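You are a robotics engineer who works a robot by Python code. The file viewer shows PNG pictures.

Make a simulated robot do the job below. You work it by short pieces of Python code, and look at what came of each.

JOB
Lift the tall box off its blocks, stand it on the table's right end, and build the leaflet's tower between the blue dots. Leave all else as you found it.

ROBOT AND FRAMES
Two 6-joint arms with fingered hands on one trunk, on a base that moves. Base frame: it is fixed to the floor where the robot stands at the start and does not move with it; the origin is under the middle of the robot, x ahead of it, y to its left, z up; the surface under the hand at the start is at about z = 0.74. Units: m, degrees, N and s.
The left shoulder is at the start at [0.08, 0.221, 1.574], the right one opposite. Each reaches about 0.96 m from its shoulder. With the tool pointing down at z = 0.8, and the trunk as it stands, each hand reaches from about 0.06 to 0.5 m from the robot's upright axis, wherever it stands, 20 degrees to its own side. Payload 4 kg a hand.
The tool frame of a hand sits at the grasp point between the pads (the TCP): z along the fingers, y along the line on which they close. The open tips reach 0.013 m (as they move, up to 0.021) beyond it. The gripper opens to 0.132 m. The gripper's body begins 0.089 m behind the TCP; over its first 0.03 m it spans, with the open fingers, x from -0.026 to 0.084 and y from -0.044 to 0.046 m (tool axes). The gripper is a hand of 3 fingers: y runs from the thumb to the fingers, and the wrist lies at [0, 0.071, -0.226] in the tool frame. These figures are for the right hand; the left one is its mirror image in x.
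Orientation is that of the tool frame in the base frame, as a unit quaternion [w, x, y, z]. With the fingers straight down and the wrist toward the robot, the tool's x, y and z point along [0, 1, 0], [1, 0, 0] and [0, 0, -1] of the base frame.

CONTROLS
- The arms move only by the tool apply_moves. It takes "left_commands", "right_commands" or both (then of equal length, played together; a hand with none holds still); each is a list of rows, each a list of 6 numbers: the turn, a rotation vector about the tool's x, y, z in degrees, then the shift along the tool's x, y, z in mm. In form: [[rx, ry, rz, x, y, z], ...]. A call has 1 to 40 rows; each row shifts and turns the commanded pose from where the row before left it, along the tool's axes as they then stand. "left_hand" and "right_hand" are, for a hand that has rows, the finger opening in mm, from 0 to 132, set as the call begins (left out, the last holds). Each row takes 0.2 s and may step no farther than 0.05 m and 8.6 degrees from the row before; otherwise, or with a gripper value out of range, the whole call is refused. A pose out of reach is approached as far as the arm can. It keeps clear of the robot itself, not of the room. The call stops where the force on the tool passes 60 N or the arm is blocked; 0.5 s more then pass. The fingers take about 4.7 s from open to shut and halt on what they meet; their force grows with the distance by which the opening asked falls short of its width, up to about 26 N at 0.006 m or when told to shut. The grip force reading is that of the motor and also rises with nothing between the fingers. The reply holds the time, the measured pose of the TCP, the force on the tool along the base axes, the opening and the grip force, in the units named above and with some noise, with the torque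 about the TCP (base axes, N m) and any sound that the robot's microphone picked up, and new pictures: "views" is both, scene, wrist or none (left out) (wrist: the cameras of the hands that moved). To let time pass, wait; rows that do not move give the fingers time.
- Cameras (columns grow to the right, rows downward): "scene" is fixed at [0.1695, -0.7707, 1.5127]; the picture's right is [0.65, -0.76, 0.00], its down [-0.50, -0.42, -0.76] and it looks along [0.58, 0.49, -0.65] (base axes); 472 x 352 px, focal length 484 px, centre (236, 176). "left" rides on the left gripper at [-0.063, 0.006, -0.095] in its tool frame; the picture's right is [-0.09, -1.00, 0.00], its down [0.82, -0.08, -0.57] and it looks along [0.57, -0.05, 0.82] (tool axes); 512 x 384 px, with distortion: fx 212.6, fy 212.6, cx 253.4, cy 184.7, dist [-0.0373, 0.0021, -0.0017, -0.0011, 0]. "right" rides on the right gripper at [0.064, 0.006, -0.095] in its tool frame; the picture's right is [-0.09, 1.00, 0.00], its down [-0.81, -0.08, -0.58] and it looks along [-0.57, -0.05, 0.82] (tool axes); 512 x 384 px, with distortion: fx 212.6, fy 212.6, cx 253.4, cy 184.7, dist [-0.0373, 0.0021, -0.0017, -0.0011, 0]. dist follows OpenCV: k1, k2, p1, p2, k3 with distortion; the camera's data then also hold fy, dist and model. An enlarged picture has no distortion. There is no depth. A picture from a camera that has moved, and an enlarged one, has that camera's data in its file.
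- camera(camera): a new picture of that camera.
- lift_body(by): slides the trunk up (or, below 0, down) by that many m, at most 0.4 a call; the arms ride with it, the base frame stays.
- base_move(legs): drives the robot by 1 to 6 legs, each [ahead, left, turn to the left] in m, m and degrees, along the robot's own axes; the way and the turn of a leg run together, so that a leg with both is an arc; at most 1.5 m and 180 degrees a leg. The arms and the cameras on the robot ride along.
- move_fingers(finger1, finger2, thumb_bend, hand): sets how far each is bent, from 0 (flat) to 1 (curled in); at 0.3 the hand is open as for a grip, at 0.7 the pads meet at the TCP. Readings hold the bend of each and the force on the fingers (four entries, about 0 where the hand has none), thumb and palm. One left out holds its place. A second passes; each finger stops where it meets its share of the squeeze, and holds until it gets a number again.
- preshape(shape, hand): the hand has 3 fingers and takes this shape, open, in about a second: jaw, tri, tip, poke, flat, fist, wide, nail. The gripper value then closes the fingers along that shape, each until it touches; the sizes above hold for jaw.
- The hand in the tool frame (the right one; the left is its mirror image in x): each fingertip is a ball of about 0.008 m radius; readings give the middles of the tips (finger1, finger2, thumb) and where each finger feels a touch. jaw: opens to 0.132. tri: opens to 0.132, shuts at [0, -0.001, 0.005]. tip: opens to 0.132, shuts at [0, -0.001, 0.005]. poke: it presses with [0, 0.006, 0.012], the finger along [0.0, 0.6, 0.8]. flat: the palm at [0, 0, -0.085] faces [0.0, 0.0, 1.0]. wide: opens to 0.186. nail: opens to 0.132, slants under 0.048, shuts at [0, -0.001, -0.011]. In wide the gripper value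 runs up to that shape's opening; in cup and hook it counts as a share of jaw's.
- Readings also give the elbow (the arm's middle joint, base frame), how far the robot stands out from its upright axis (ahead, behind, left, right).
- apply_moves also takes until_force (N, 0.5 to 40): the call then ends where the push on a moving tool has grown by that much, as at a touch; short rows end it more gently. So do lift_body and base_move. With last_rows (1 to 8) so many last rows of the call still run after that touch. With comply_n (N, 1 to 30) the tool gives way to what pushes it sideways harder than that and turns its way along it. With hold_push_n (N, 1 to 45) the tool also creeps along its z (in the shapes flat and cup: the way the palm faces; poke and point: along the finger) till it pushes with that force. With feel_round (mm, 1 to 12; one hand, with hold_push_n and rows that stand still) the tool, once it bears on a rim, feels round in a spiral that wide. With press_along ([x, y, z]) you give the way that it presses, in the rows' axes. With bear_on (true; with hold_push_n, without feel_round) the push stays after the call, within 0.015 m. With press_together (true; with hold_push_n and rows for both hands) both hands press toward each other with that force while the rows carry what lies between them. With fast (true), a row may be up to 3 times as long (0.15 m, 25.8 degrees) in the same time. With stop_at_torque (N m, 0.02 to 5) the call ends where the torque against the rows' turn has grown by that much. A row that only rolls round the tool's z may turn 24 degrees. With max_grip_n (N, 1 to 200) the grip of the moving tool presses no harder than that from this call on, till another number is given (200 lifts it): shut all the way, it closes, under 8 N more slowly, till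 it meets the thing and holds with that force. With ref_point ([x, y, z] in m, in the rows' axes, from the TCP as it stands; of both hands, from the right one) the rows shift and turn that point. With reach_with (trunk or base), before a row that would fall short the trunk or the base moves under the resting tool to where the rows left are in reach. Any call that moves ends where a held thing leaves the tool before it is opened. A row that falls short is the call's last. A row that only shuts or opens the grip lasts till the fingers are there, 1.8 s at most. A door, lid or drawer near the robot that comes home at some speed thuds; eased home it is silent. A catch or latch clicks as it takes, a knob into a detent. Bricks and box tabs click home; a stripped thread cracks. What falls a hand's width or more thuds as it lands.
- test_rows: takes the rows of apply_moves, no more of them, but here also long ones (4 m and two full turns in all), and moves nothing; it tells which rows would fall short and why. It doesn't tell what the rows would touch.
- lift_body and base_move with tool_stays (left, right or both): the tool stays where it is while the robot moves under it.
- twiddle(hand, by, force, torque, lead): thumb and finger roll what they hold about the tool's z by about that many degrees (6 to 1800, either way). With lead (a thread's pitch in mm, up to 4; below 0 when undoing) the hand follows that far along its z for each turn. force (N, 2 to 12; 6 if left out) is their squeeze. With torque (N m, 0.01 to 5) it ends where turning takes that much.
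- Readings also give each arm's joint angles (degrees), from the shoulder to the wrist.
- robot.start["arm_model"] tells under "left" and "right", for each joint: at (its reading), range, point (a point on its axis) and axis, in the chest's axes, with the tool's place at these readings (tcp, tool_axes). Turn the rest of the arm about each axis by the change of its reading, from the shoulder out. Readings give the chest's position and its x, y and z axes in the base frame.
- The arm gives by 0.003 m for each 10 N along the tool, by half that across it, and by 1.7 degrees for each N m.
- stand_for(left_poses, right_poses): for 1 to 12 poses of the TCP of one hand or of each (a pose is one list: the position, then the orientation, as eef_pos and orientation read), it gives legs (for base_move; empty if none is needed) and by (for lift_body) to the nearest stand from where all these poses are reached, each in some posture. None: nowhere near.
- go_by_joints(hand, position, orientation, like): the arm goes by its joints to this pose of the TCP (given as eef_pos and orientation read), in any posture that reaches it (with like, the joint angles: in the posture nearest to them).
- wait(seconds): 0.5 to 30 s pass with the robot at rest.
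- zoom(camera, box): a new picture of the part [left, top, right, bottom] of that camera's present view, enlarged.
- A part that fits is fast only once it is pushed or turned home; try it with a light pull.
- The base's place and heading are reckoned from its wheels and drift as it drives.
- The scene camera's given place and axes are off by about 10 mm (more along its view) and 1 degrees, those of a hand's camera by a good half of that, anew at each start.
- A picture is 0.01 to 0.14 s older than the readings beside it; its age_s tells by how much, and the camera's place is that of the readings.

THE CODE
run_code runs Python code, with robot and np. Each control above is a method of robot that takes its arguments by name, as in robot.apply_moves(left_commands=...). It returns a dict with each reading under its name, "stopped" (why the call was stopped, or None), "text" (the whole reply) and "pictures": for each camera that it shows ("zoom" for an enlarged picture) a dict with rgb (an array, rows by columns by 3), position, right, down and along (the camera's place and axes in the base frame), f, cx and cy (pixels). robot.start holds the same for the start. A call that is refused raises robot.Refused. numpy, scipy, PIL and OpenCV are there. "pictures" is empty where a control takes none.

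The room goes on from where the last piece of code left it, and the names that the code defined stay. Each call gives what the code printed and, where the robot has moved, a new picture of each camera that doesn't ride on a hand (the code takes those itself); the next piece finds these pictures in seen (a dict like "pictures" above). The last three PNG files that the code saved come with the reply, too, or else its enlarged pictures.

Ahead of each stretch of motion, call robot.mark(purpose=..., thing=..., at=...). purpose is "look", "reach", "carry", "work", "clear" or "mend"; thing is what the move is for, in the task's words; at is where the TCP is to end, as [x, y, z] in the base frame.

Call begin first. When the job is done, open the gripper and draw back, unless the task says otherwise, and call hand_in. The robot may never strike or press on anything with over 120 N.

Request:
begin()

```text
The code runs in /workdir/runs/start0.
t: 0.0
left_eef_pos: [0.5629, 0.0705, 0.9412]
left_orientation: [-0.001, 0.707, 0.707, 0.0]
left_contact_force: [0.4, 0.2, -0.3]
left_wrist_torque: [-0.01, 0.02, -0.01]
left_opening: 0.1317
left_grasp_force: 0.0
left_shape: jaw
left_bend: [0.3, 0.3, 0.3]
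left_finger forces: [0.1, 0.0, 0.0, 0.1, 0.1, 0.0]
left_fingertips: [[-0.0121, 0.0737, 0.004], [0.012, 0.0736, 0.0057], [-0.0005, -0.0746, 0.0038]]
left_joint angles: [-15.2, 35.3, 0.0, 40.5, 10.6, -114.3, 16.2]
left_elbow: [0.3157, 0.1549, 1.2898]
right_eef_pos: [0.5262, -0.4323, 0.9414]
right_orientation: [0.0, 0.707, 0.707, 0.0]
right_contact_force: [0.5, 0.8, 0.2]
right_wrist_torque: [0.0, -0.02, -0.02]
right_opening: 0.1319
right_grasp_force: 0.0
right_shape: jaw
right_bend: [0.3, 0.3, 0.3]
right_finger forces: [0.1, 0.0, 0.0, 0.0, 0.0, 0.0]
right_fingertips: [[0.0123, 0.0742, 0.005], [-0.0112, 0.0738, 0.0052], [0.0003, -0.0752, 0.0044]]
right_joint angles: [22.2, 31.2, 0.0, 47.5, -15.6, -115.6, -24.3]
right_elbow: [0.2887, -0.3037, 1.2717]
trunk travel left (down, up): [-0.826, 0.014]
robot x, y, heading: [-0.0019, 0.0006, -0.0]
stands out: [0.695, 0.29, 0.307, 0.483]
chest position: [0.0047, -0.0013, 1.574]
chest axes: [[1.0, 0.0, -0.0032], [0.0, 1.0, 0.001], [0.0032, -0.001, 1.0]]
at 0 s; pictures: scene
```

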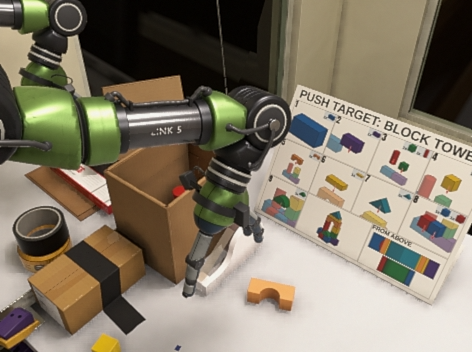

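```python
from PIL import Image
import numpy as np, json
def save(p,name,scale=1):
    im=Image.fromarray(np.asarray(p['rgb']).astype(np.uint8))
    if scale!=1: im=im.resize((int(im.width*scale),int(im.height*scale)),Image.LANCZOS)
    im.save(name)
print(robot.start.keys())
print(robot.start['arm_model'])
P0={}
for c in ['scene','left','right']:
    r=robot.camera(camera=c); p=r['pictures'][c]; P0[c]=p
    save(p,f'{c}0.png',2)
    print(c,{k:v for k,v in p.items() if k!='rgb'})
```

```text
dict_keys(['stopped', 'text', 't', 'left_eef_pos', 'left_orientation', 'left_contact_force', 'left_wrist_torque', 'left_opening', 'left_grasp_force', 'left_shape', 'left_bend', 'left_finger forces', 'left_fingertips', 'left_joint angles', 'left_elbow', 'right_eef_pos', 'right_orientation', 'right_contact_force', 'right_wrist_torque', 'right_opening', 'right_grasp_force', 'right_shape', 'right_bend', 'right_finger forces', 'right_fingertips', 'right_joint angles', 'right_elbow', 'trunk travel left (down, up)', 'robot x, y, heading', 'stands out', 'chest position', 'chest axes', 'pictures', 'arm_model'])
{'left': {'at': [-15.2, 35.25, 0.0, 40.54, 10.62, -114.29, 16.19], 'range': [[-107.0, 107.0], [-66.0, 124.0], [0.0, 0.0], [2.0, 147.0], [-164.0, 164.0], [-115.0, 115.0], [-172.0, 172.0]], 'point': [[0.0746, 0.2225, 0.1038], [0.075, 0.2224, 0.0002], [0.1379, 0.2053, -0.0915], [0.3146, 0.1573, -0.2833], [0.4082, 0.1318, -0.3467], [0.626, 0.0727, -0.403], [0.5813, 0.0726, -0.4569]], 'axis': [[-0.0032, 0.001, 1.0], [-0.2621, -0.965, 0.0001], [0.0, 0.0, 0.0], [-0.2621, -0.965, 0.0001], [-0.9363, 0.2543, 0.2422], [-0.2145, -0.9602, 0.179], [0.6387, 0.0007, 0.7695]], 'slides': [False, False, False, False, False, False, False], 'tcp': [0.5565, 0.0725, -0.629], 'tool_axes': [[0.0, 1.0, -0.001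], [1.0, 0.0, 0.0054], [0.0054, -0.001, -1.0]]}, 'right': {'at': [22.21, 31.21, 0.0, 47.5, -15.59, -115.6, -24.27], 'range': [[-107.0, 107.0], [-66.0, 124.0], [0.0, 0.0], [2.0, 147.0], [-164.0, 164.0], [-115.0, 115.0], [-172.0, 172.0]], 'point': [[0.0746, -0.2192, 0.1042], [0.075, -0.2193, 0.0006], [0.1292, -0.2414, -0.0954], [0.2859, -0.3053, -0.2997], [0.3785, -0.3431, -0.358], [0.5898, -0.4294, -0.4027], [0.5451, -0.4295, -0.4566]], 'axis': [[0.0032, -0.001, -1.0], [-0.3781, -0.9258, -0.0003], [0.0, 0.0, 0.0], [-0.3781, -0.9258, -0.0003], [0.9085, -0.371, -0.1924], [-0.3164, -0.9113, 0.2634], [-0.6387, -0.0006, -0.7694]], 'slides': [False, False, False, False, False, False, False], 'tcp': [0.5203, -0.4296, -0.6287], 'tool_axes': [[0.0, 1.0, -0.0009], [1.0, 0.0, 0.0053], [0.0053, -0.0009, -1.0]]}}
scene {'position': array([ 0.1695, -0.7707,  1.5127]), 'right': array([ 0.646 , -0.7633,  0.    ]), 'down': array([-0.4965, -0.4202, -0.7596]), 'along': array([ 0.5798,  0.4907, -0.6504]), 'f': 483.6, 'cx': 236.0, 'cy': 176.0, 'age_s': 0.053}
left {'position': array([0.5698, 0.0071, 1.0355]), 'right': array([-0.9956, -0.0932,  0.002 ]), 'down': array([-0.075 ,  0.8137,  0.5765]), 'along': array([-0.0554,  0.5739, -0.8171]), 'f': 212.6, 'cx': 253.4, 'cy': 184.7, 'fy': 212.6, 'dist': array([-0.0373,  0.0021, -0.0017, -0.0011,  0.    ]), 'model': 'radial', 'age_s': 0.041}
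right {'position': array([ 0.5317, -0.3665,  1.0359]), 'right': array([ 9.957e-01, -9.240e-02, -8.000e-04]), 'down': array([-0.0752, -0.8153,  0.5741]), 'along': array([-0.0537, -0.5715, -0.8189]), 'f': 212.6, 'cx': 253.4, 'cy': 184.7, 'fy': 212.6, 'dist': array([-0.0373,  0.0021, -0.0017, -0.0011,  0.    ]), 'model': 'radial', 'age_s': 0.044}
at 0 s; pictures: scene0.png, left0.png, right0.png
```

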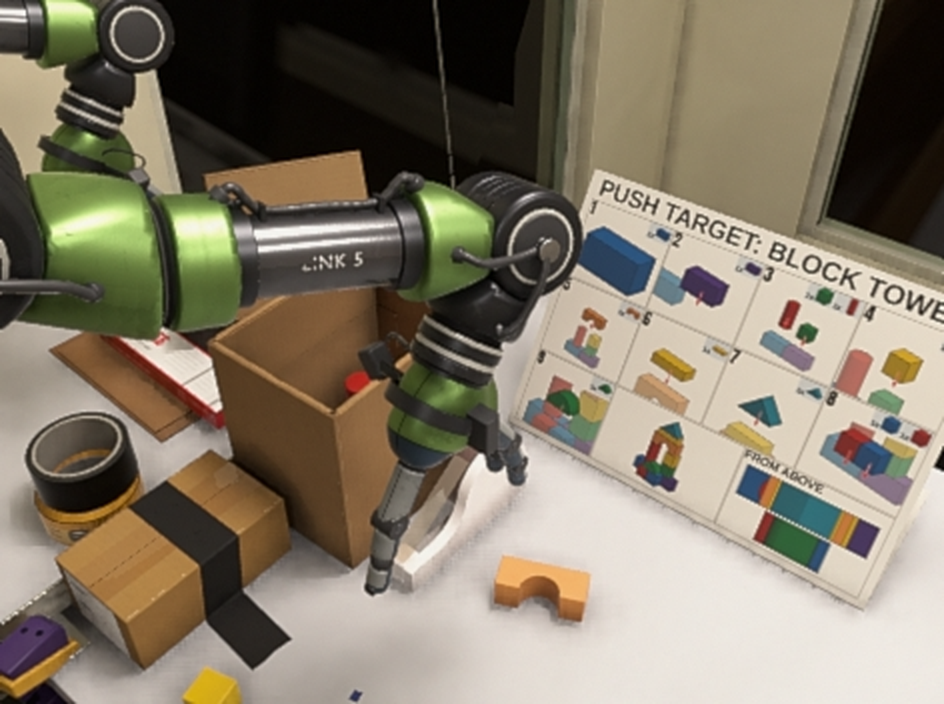

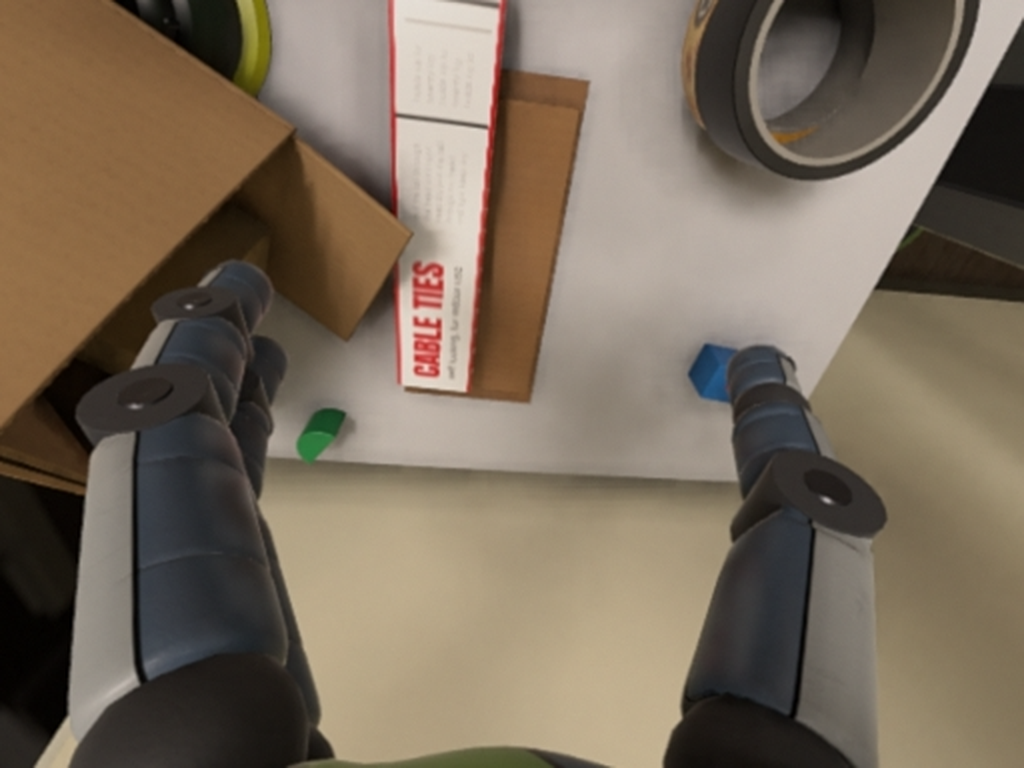

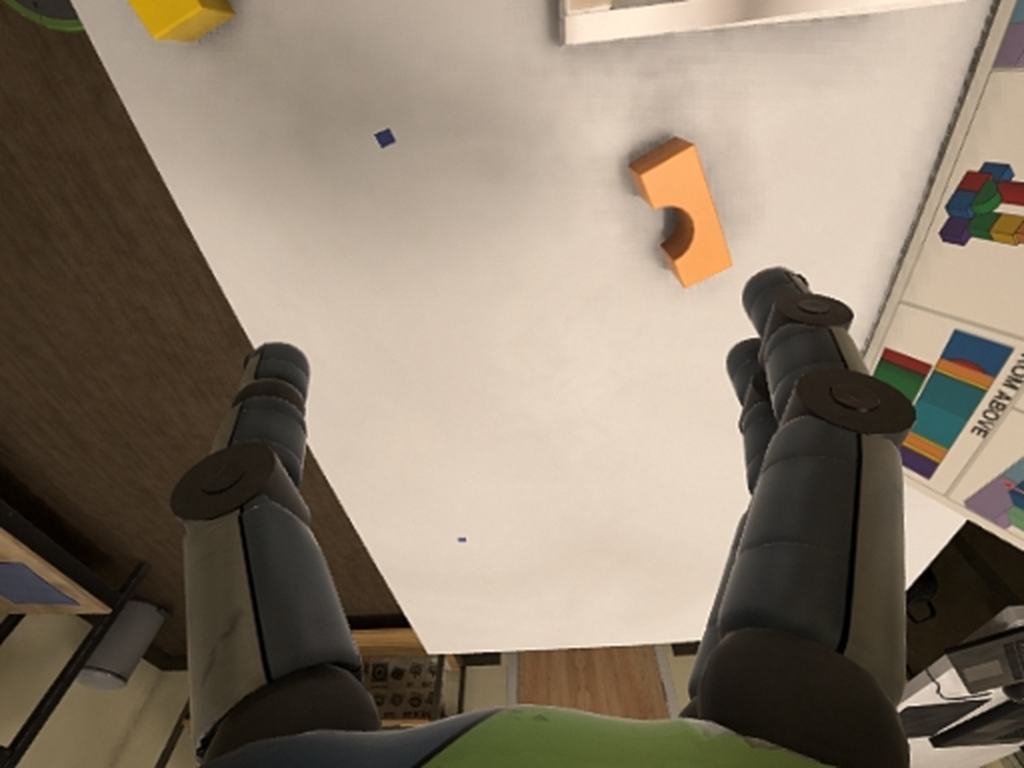

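```python
def zoom(cam,box,name=None):
    r=robot.zoom(camera=cam,box=box); p=r['pictures']['zoom']
    if name: save(p,name)
    return p
z=zoom('scene',[250,80,472,310],'z1.png'); print({k:v for k,v in z.items() if k!='rgb'}, z['rgb'].shape)
z=zoom('scene',[280,95,380,170],'z2.png');print(z['rgb'].shape)
z=zoom('scene',[365,125,472,215],'z3.png')
```

```text
{'position': array([ 0.1695, -0.7707,  1.5127]), 'right': array([ 0.646 , -0.7633,  0.    ]), 'down': array([-0.4965, -0.4202, -0.7596]), 'along': array([ 0.5798,  0.4907, -0.6504]), 'f': 740.1, 'cx': 110.8, 'cy': 146.9, 'age_s': 0.053} (352, 472, 3)
(352, 472, 3)
at 0 s; pictures: z1.png, z2.png, z3.png
```

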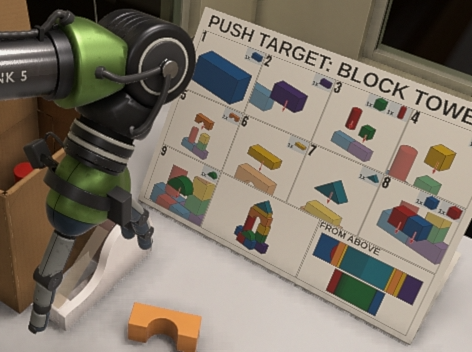

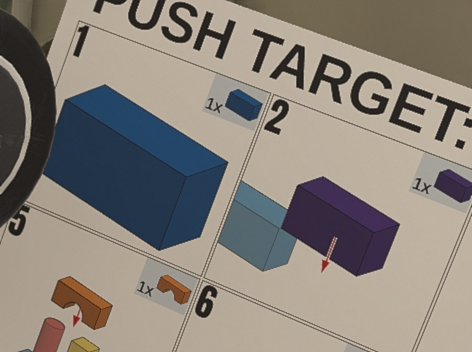

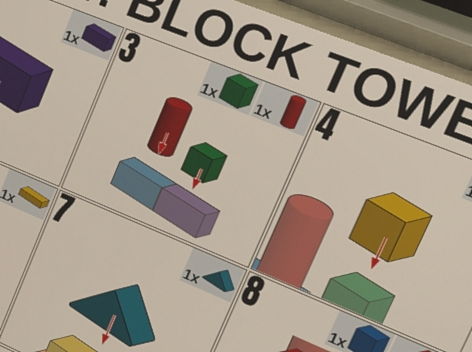

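```python
import cv2
def mosaic(cam='scene',S=6,region=None):
    p=robot.camera(camera=cam)['pictures'][cam]
    H,W=p['rgb'].shape[:2]
    x0,y0,x1,y1=region or (0,0,W,H)
    bw,bh=W/S,H/S
    out=np.zeros((int((y1-y0)*S),int((x1-x0)*S),3),np.float32); wt=np.zeros(out.shape[:2],np.float32)
    nx=int(np.ceil((x1-x0-bw)/(bw*0.9)))+1; ny=int(np.ceil((y1-y0-bh)/(bh*0.9)))+1
    F=p['f']*S; CX=(p['cx']-x0)*S; CY=(p['cy']-y0)*S
    ref=cv2.resize(p['rgb'][y0:y1,x0:x1],(out.shape[1],out.shape[0])).astype(np.float32)
    for yy in np.linspace(y0,y1-bh,ny):
        for xx in np.linspace(x0,x1-bw,nx):
            z=zoom(cam,[float(xx),float(yy),float(min(W,xx+bw)),float(min(H,yy+bh))])
            s=F/z['f']
            M=np.array([[s,0,CX-s*z['cx']],[0,s,CY-s*z['cy']]])
            im=cv2.warpAffine(z['rgb'].astype(np.float32),M,(out.shape[1],out.shape[0]))
            m=cv2.warpAffine(np.ones(z['rgb'].shape[:2],np.float32),M,(out.shape[1],out.shape[0]))
            mk=m>0.99
            g=ref[mk].mean(0)/im[mk].mean(0) if cam=='scene' else 1
            out+=im*g; wt+=m
    out/=np.maximum(wt,1e-3)[...,None]
    q=dict(p); q.update(rgb=np.clip(out,0,255).astype(np.uint8),f=F,cx=CX,cy=CY); q.pop('dist',None); q.pop('fy',None)
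    return q
M0=mosaic()
def crop(p,box,name,scale=1):
    x0,y0,x1,y1=box
    im=Image.fromarray(p['rgb'][y0:y1,x0:x1])
    if scale!=1: im=im.resize((int(im.width*scale),int(im.height*scale)),Image.LANCZOS)
    im.save(name)
save(M0,'M0.png')
crop(M0,(1500,480,2832,1860),'leaf.png')
crop(M0,(0,400,1800,2112),'leftpart.png')
print(robot.camera(camera='scene')['text'][:300])
```

```text
taken
at 0 s; pictures: leaf.png, leftpart.png
```

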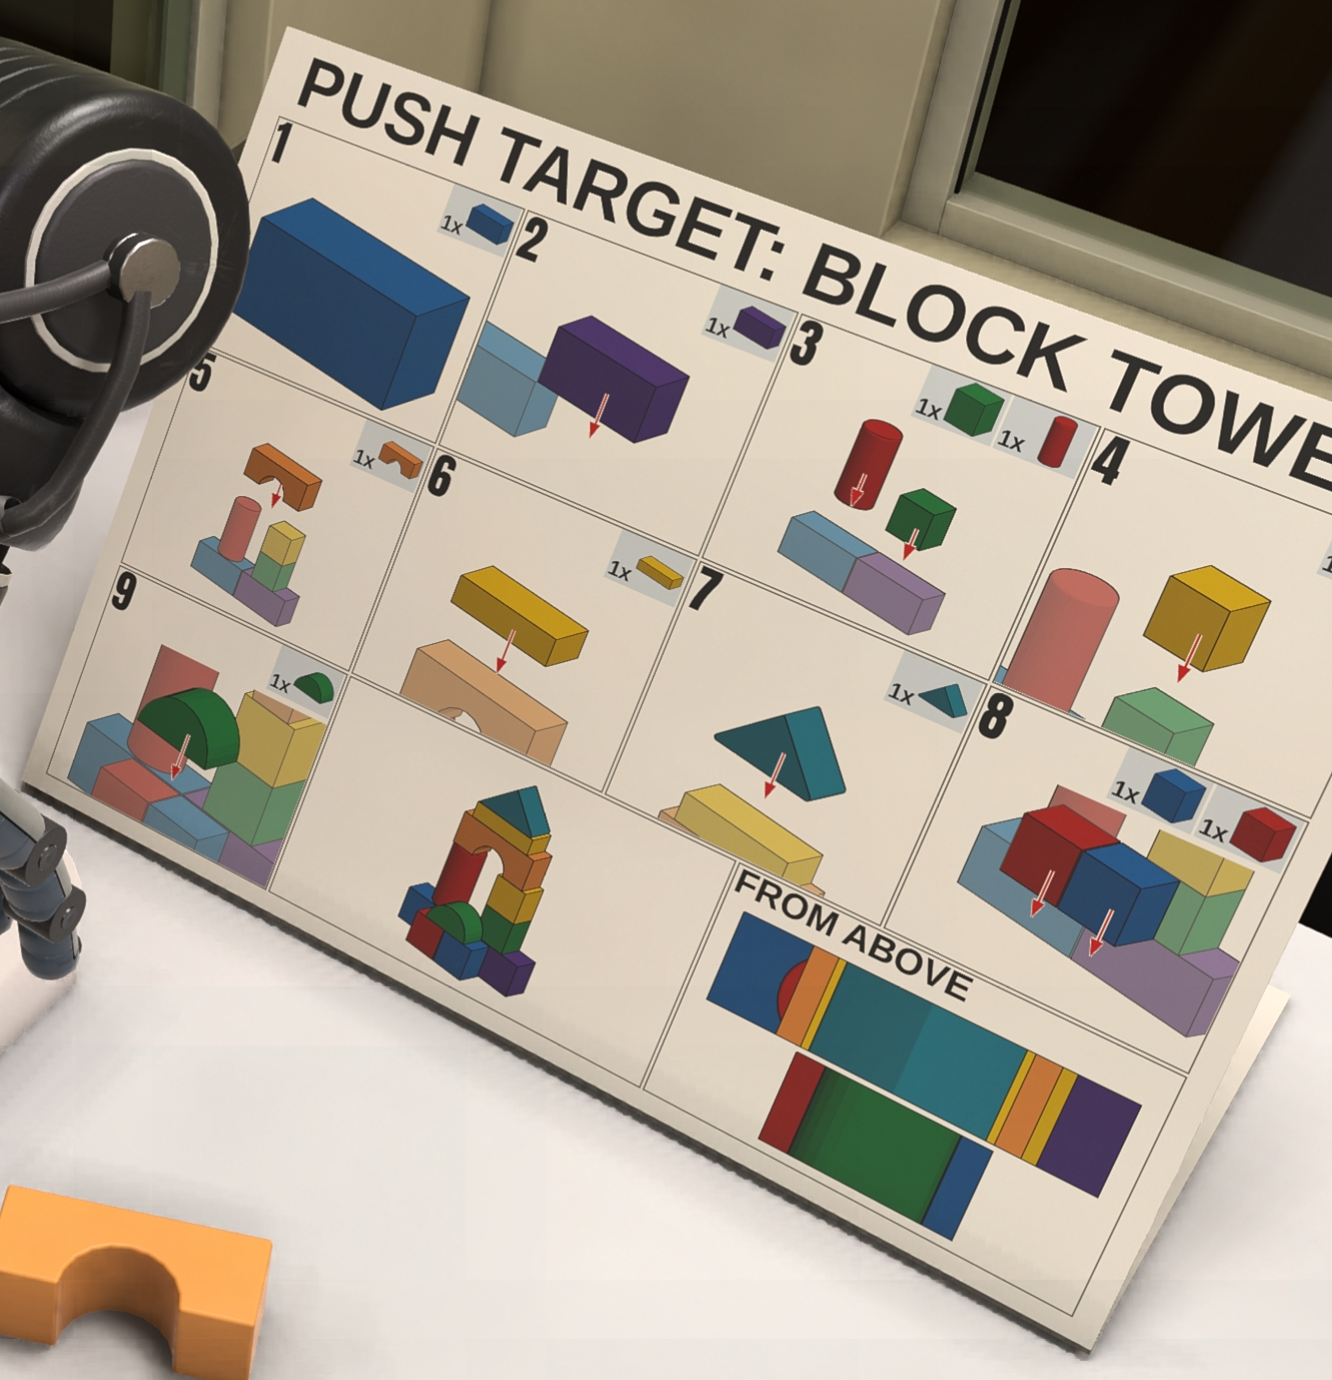

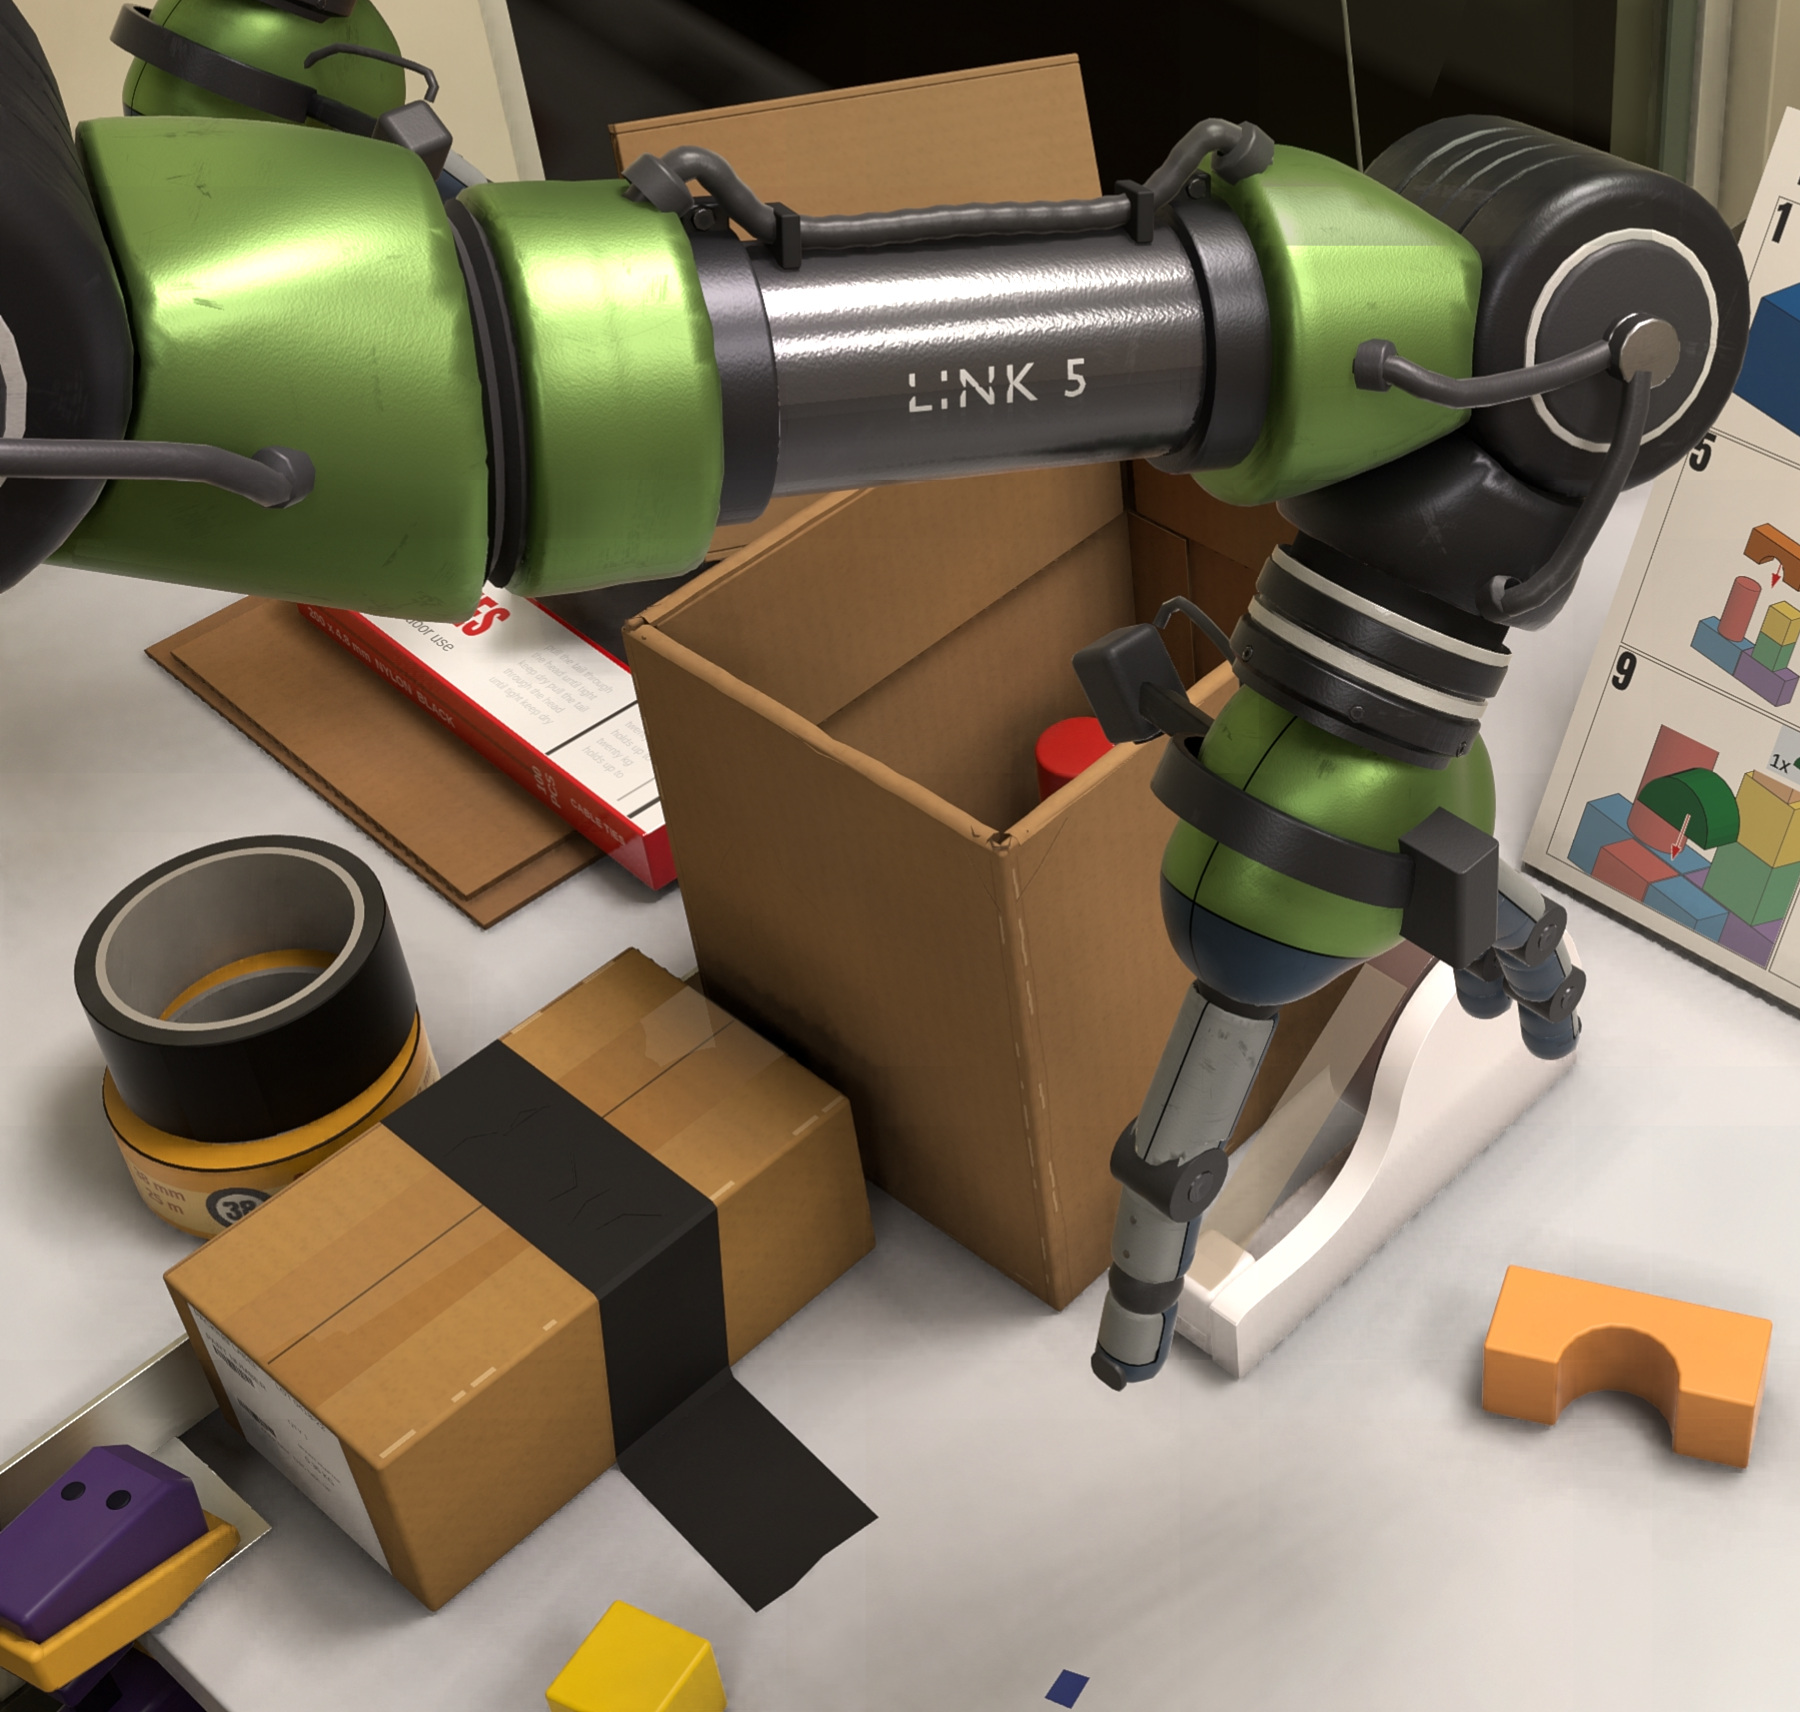

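```python
from scipy.spatial.transform import Rotation as Rot, Slerp
ZT=0.74
def Kd(p):
    K=np.array([[p['f'],0,p['cx']],[0,p.get('fy',p['f']),p['cy']],[0,0,1.]])
    d=np.array(p['dist'],float) if p.get('dist') is not None else np.zeros(5)
    return K,d
def Rc(p): return np.array([p['right'],p['down'],p['along']],float).T
def ray(p,uv):
    K,d=Kd(p); n=cv2.undistortPoints(np.array(uv,float).reshape(-1,1,2),K,d).reshape(-1,2)
    v=np.c_[n,np.ones(len(n))]@Rc(p).T
    return v/np.linalg.norm(v,axis=1,keepdims=True)
def onz(p,uv,z=None):
    z=ZT if z is None else z
    v=ray(p,uv); o=np.array(p['position']); t=(z-o[2])/v[:,2]
    return np.squeeze(o+v*t[:,None])
def proj(p,X):
    X=np.array(X,float).reshape(-1,3); c=(X-np.array(p['position']))@Rc(p)
    K,d=Kd(p); x=c[:,0]/c[:,2]; y=c[:,1]/c[:,2]; r2=x*x+y*y
    k=1+d[0]*r2+d[1]*r2*r2
    xd=x*k+2*d[2]*x*y+d[3]*(r2+2*x*x); yd=y*k+d[2]*(r2+2*y*y)+2*d[3]*x*y
    uv=np.c_[K[0,0]*xd+K[0,2],K[1,1]*yd+K[1,2]]
    uv[c[:,2]<=0.005]=-1e4
    return uv
def tri(obs):
    A=np.zeros((3,3));b=np.zeros(3)
    for p,uv in obs:
        v=ray(p,uv)[0];M=np.eye(3)-np.outer(v,v);A+=M;b+=M@np.array(p['position'])
    X=np.linalg.solve(A,b)
    return X,[float(np.linalg.norm(np.cross(X-np.array(p['position']),ray(p,uv)[0]))) for p,uv in obs]
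def ortho(p,xr,yr,res=0.001,z=None,grid=0.05):
    z=ZT if z is None else z
    xs=np.arange(xr[1],xr[0],-res); ys=np.arange(yr[1],yr[0],-res)
    Y,X=np.meshgrid(ys,xs)
    uv=proj(p,np.c_[X.ravel(),Y.ravel(),np.full(X.size,z)]).astype(np.float32)
    im=cv2.remap(p['rgb'],uv[:,0].reshape(X.shape)-0.5,uv[:,1].reshape(X.shape)-0.5,cv2.INTER_LINEAR)
    if grid:
        ov=im.copy()
        for x in np.arange(np.ceil(xr[0]/grid)*grid,xr[1],grid):
            r=int(round((xr[1]-x)/res)); cv2.line(ov,(0,r),(im.shape[1],r),(0,255,255),1); cv2.putText(im,f'{x:.2f}',(2,r-2),0,0.4,(255,0,255),1);cv2.putText(ov,f'{x:.2f}',(2,r-2),0,0.4,(255,0,255),1)
        for y in np.arange(np.ceil(yr[0]/grid)*grid,yr[1],grid):
            c=int(round((yr[1]-y)/res)); cv2.line(ov,(c,0),(c,im.shape[0]),(0,255,255),1); cv2.putText(im,f'{y:.2f}',(c+2,12),0,0.4,(255,0,255),1);cv2.putText(ov,f'{y:.2f}',(c+2,12),0,0.4,(255,0,255),1)
        im=cv2.addWeighted(im,0.7,ov,0.3,0)
    return im
np.set_printoptions(precision=4,suppress=True,linewidth=150)
for n,p in [('s',M0),('l',P0['left']),('r',P0['right'])]:
    Image.fromarray(ortho(p,(0.2,1.1),(-1.3,0.5),0.00125,grid=0.1)).save(f'o_{n}.png')
```

```text
at 0 s; pictures: o_s.png, o_l.png, o_r.png
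```

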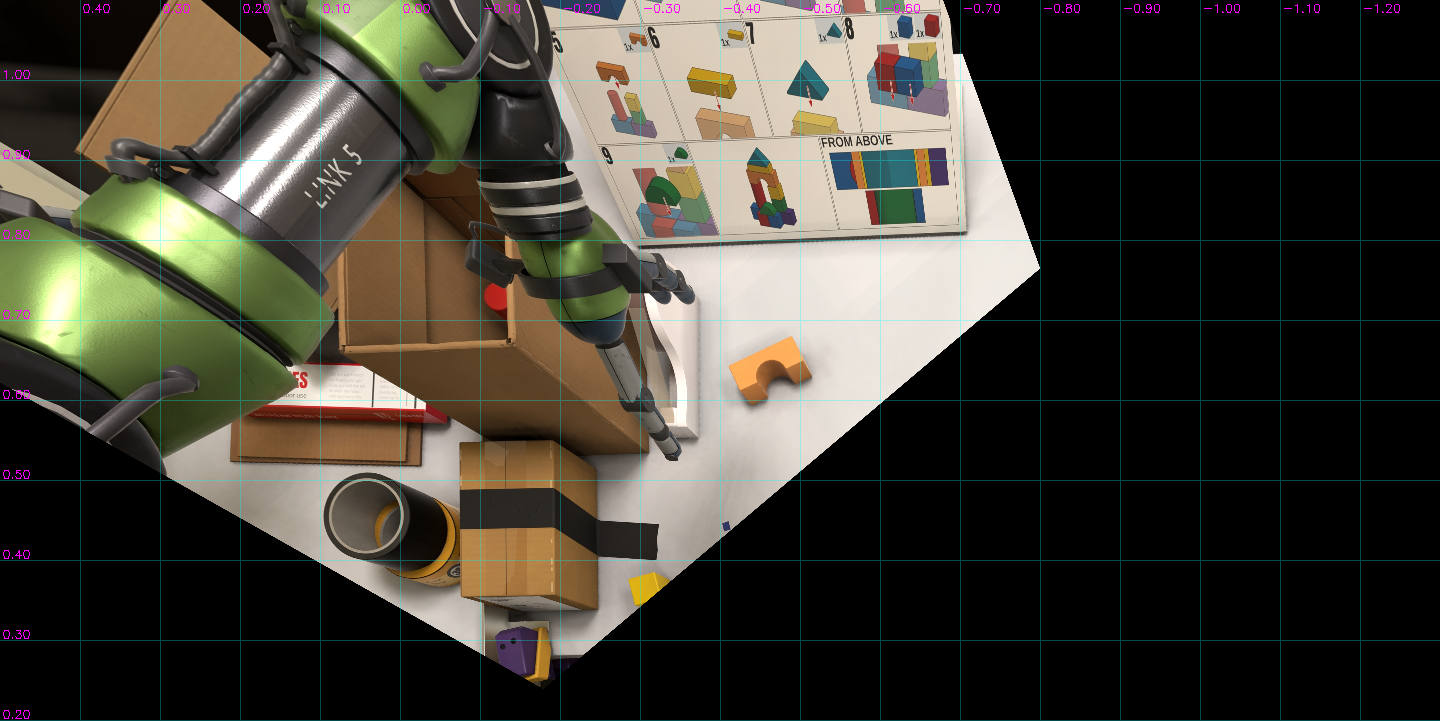

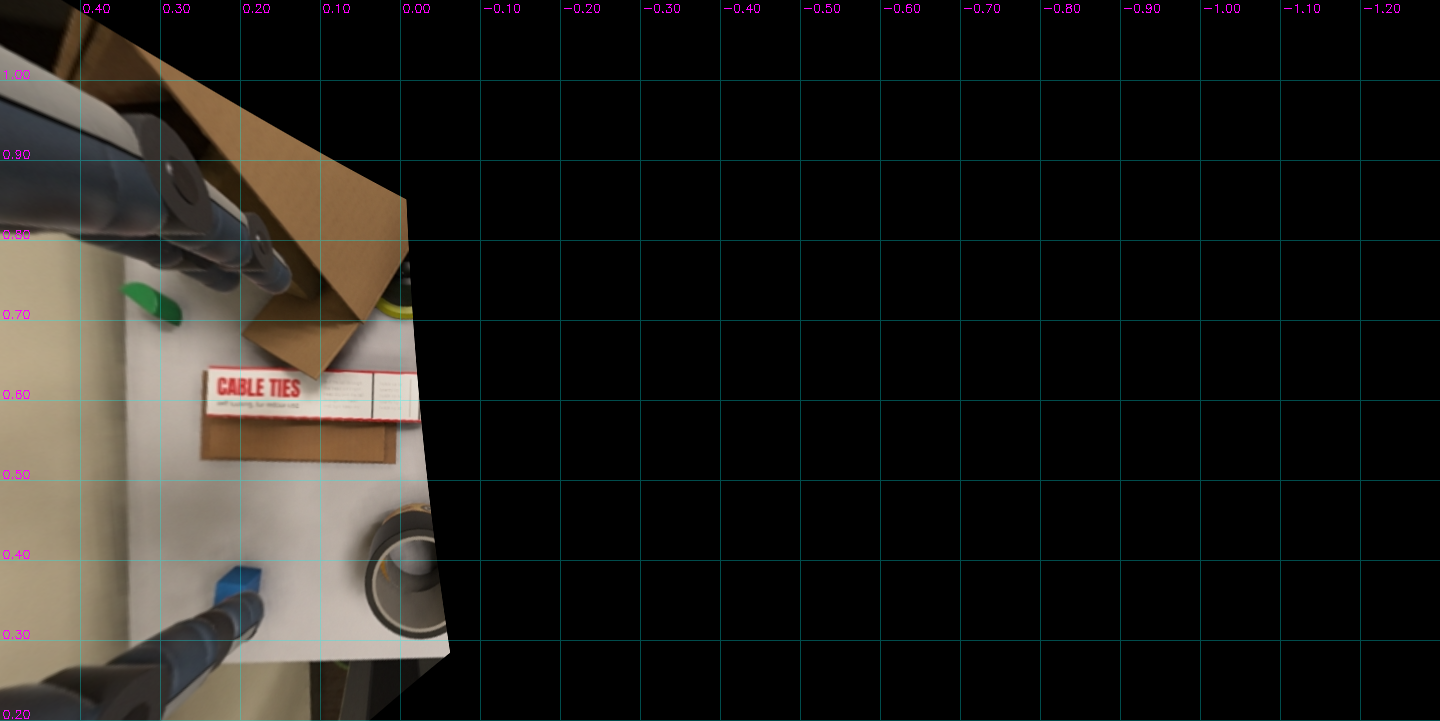

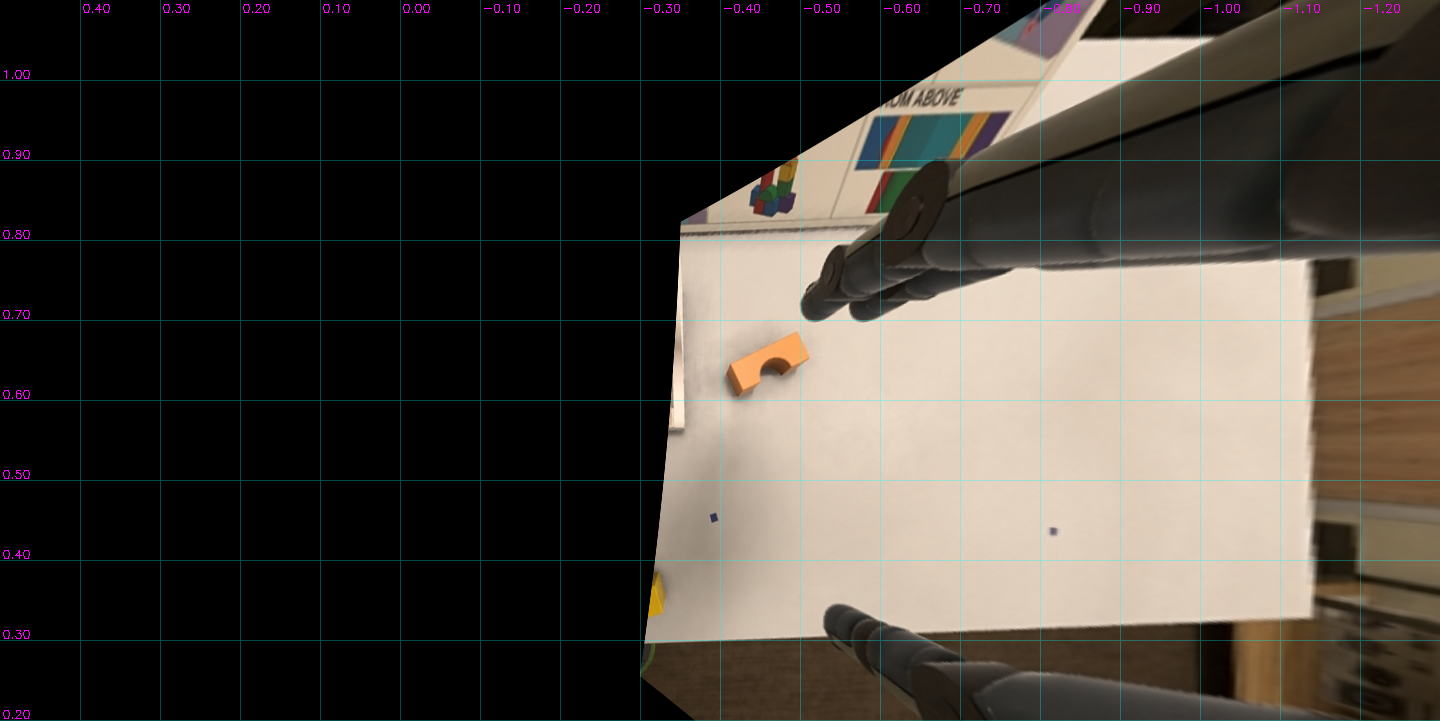

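```python
b0=onz(M0,(1060,1310+400)); print('bottom near corner',b0)
for z in np.arange(0.88,1.0,0.01):
    print(round(z,2),onz(M0,(1003,845+400),z),onz(M0,(626,625+400),z),onz(M0,(1228,665+400),z),onz(M0,(835,492+400),z))
print('left bottom',onz(M0,(705,995+400)))
# far inner corner
for z in [0.8,0.85,0.88,0.9,0.92]: print(z,onz(M0,(1128,512+400),z),onz(M0,(1135,620+400),z))
ML0=mosaic('left',3); MR0=mosaic('right',3)
save(ML0,'ML0.png'); save(MR0,'MR0.png')
```

```text
bottom near corner [ 0.535  -0.3102  0.74  ]
0.88 [ 0.5813 -0.2536  0.88  ] [ 0.5726 -0.0782  0.88  ] [ 0.6894 -0.2484  0.88  ] [ 0.6679 -0.0757  0.88  ]
0.89 [ 0.5748 -0.2618  0.89  ] [ 0.5662 -0.0891  0.89  ] [ 0.6812 -0.2567  0.89  ] [ 0.66   -0.0867  0.89  ]
0.9 [ 0.5683 -0.27    0.9   ] [ 0.5599 -0.1001  0.9   ] [ 0.673  -0.2649  0.9   ] [ 0.6521 -0.0977  0.9   ]
0.91 [ 0.5618 -0.2781  0.91  ] [ 0.5535 -0.111   0.91  ] [ 0.6648 -0.2732  0.91  ] [ 0.6443 -0.1086  0.91  ]
0.92 [ 0.5553 -0.2863  0.92  ] [ 0.5471 -0.122   0.92  ] [ 0.6566 -0.2814  0.92  ] [ 0.6364 -0.1196  0.92  ]
0.93 [ 0.5487 -0.2945  0.93  ] [ 0.5408 -0.1329  0.93  ] [ 0.6483 -0.2897  0.93  ] [ 0.6285 -0.1306  0.93  ]
0.94 [ 0.5422 -0.3027  0.94  ] [ 0.5344 -0.1439  0.94  ] [ 0.6401 -0.2979  0.94  ] [ 0.6206 -0.1416  0.94  ]
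0.95 [ 0.5357 -0.3108  0.95  ] [ 0.528  -0.1548  0.95  ] [ 0.6319 -0.3062  0.95  ] [ 0.6127 -0.1526  0.95  ]
0.96 [ 0.5292 -0.319   0.96  ] [ 0.5216 -0.1657  0.96  ] [ 0.6237 -0.3144  0.96  ] [ 0.6049 -0.1636  0.96  ]
0.97 [ 0.5227 -0.3272  0.97  ] [ 0.5153 -0.1767  0.97  ] [ 0.6155 -0.3227  0.97  ] [ 0.597  -0.1746  0.97  ]
0.98 [ 0.5162 -0.3354  0.98  ] [ 0.5089 -0.1876  0.98  ] [ 0.6072 -0.331   0.98  ] [ 0.5891 -0.1855  0.98  ]
0.99 [ 0.5097 -0.3435  0.99  ] [ 0.5025 -0.1986  0.99  ] [ 0.599  -0.3392  0.99  ] [ 0.5812 -0.1965  0.99  ]
left bottom [ 0.5495 -0.1135  0.74  ]
0.8 [ 0.798  -0.0875  0.8   ] [ 0.7515 -0.1371  0.8   ]
0.85 [ 0.7539 -0.1355  0.85  ] [ 0.7106 -0.1816  0.85  ]
0.88 [ 0.7275 -0.1642  0.88  ] [ 0.6861 -0.2082  0.88  ]
0.9 [ 0.7098 -0.1834  0.9   ] [ 0.6698 -0.226   0.9   ]
0.92 [ 0.6922 -0.2026  0.92  ] [ 0.6535 -0.2438  0.92  ]
at 0 s; pictures: ML0.png, MR0.png
```

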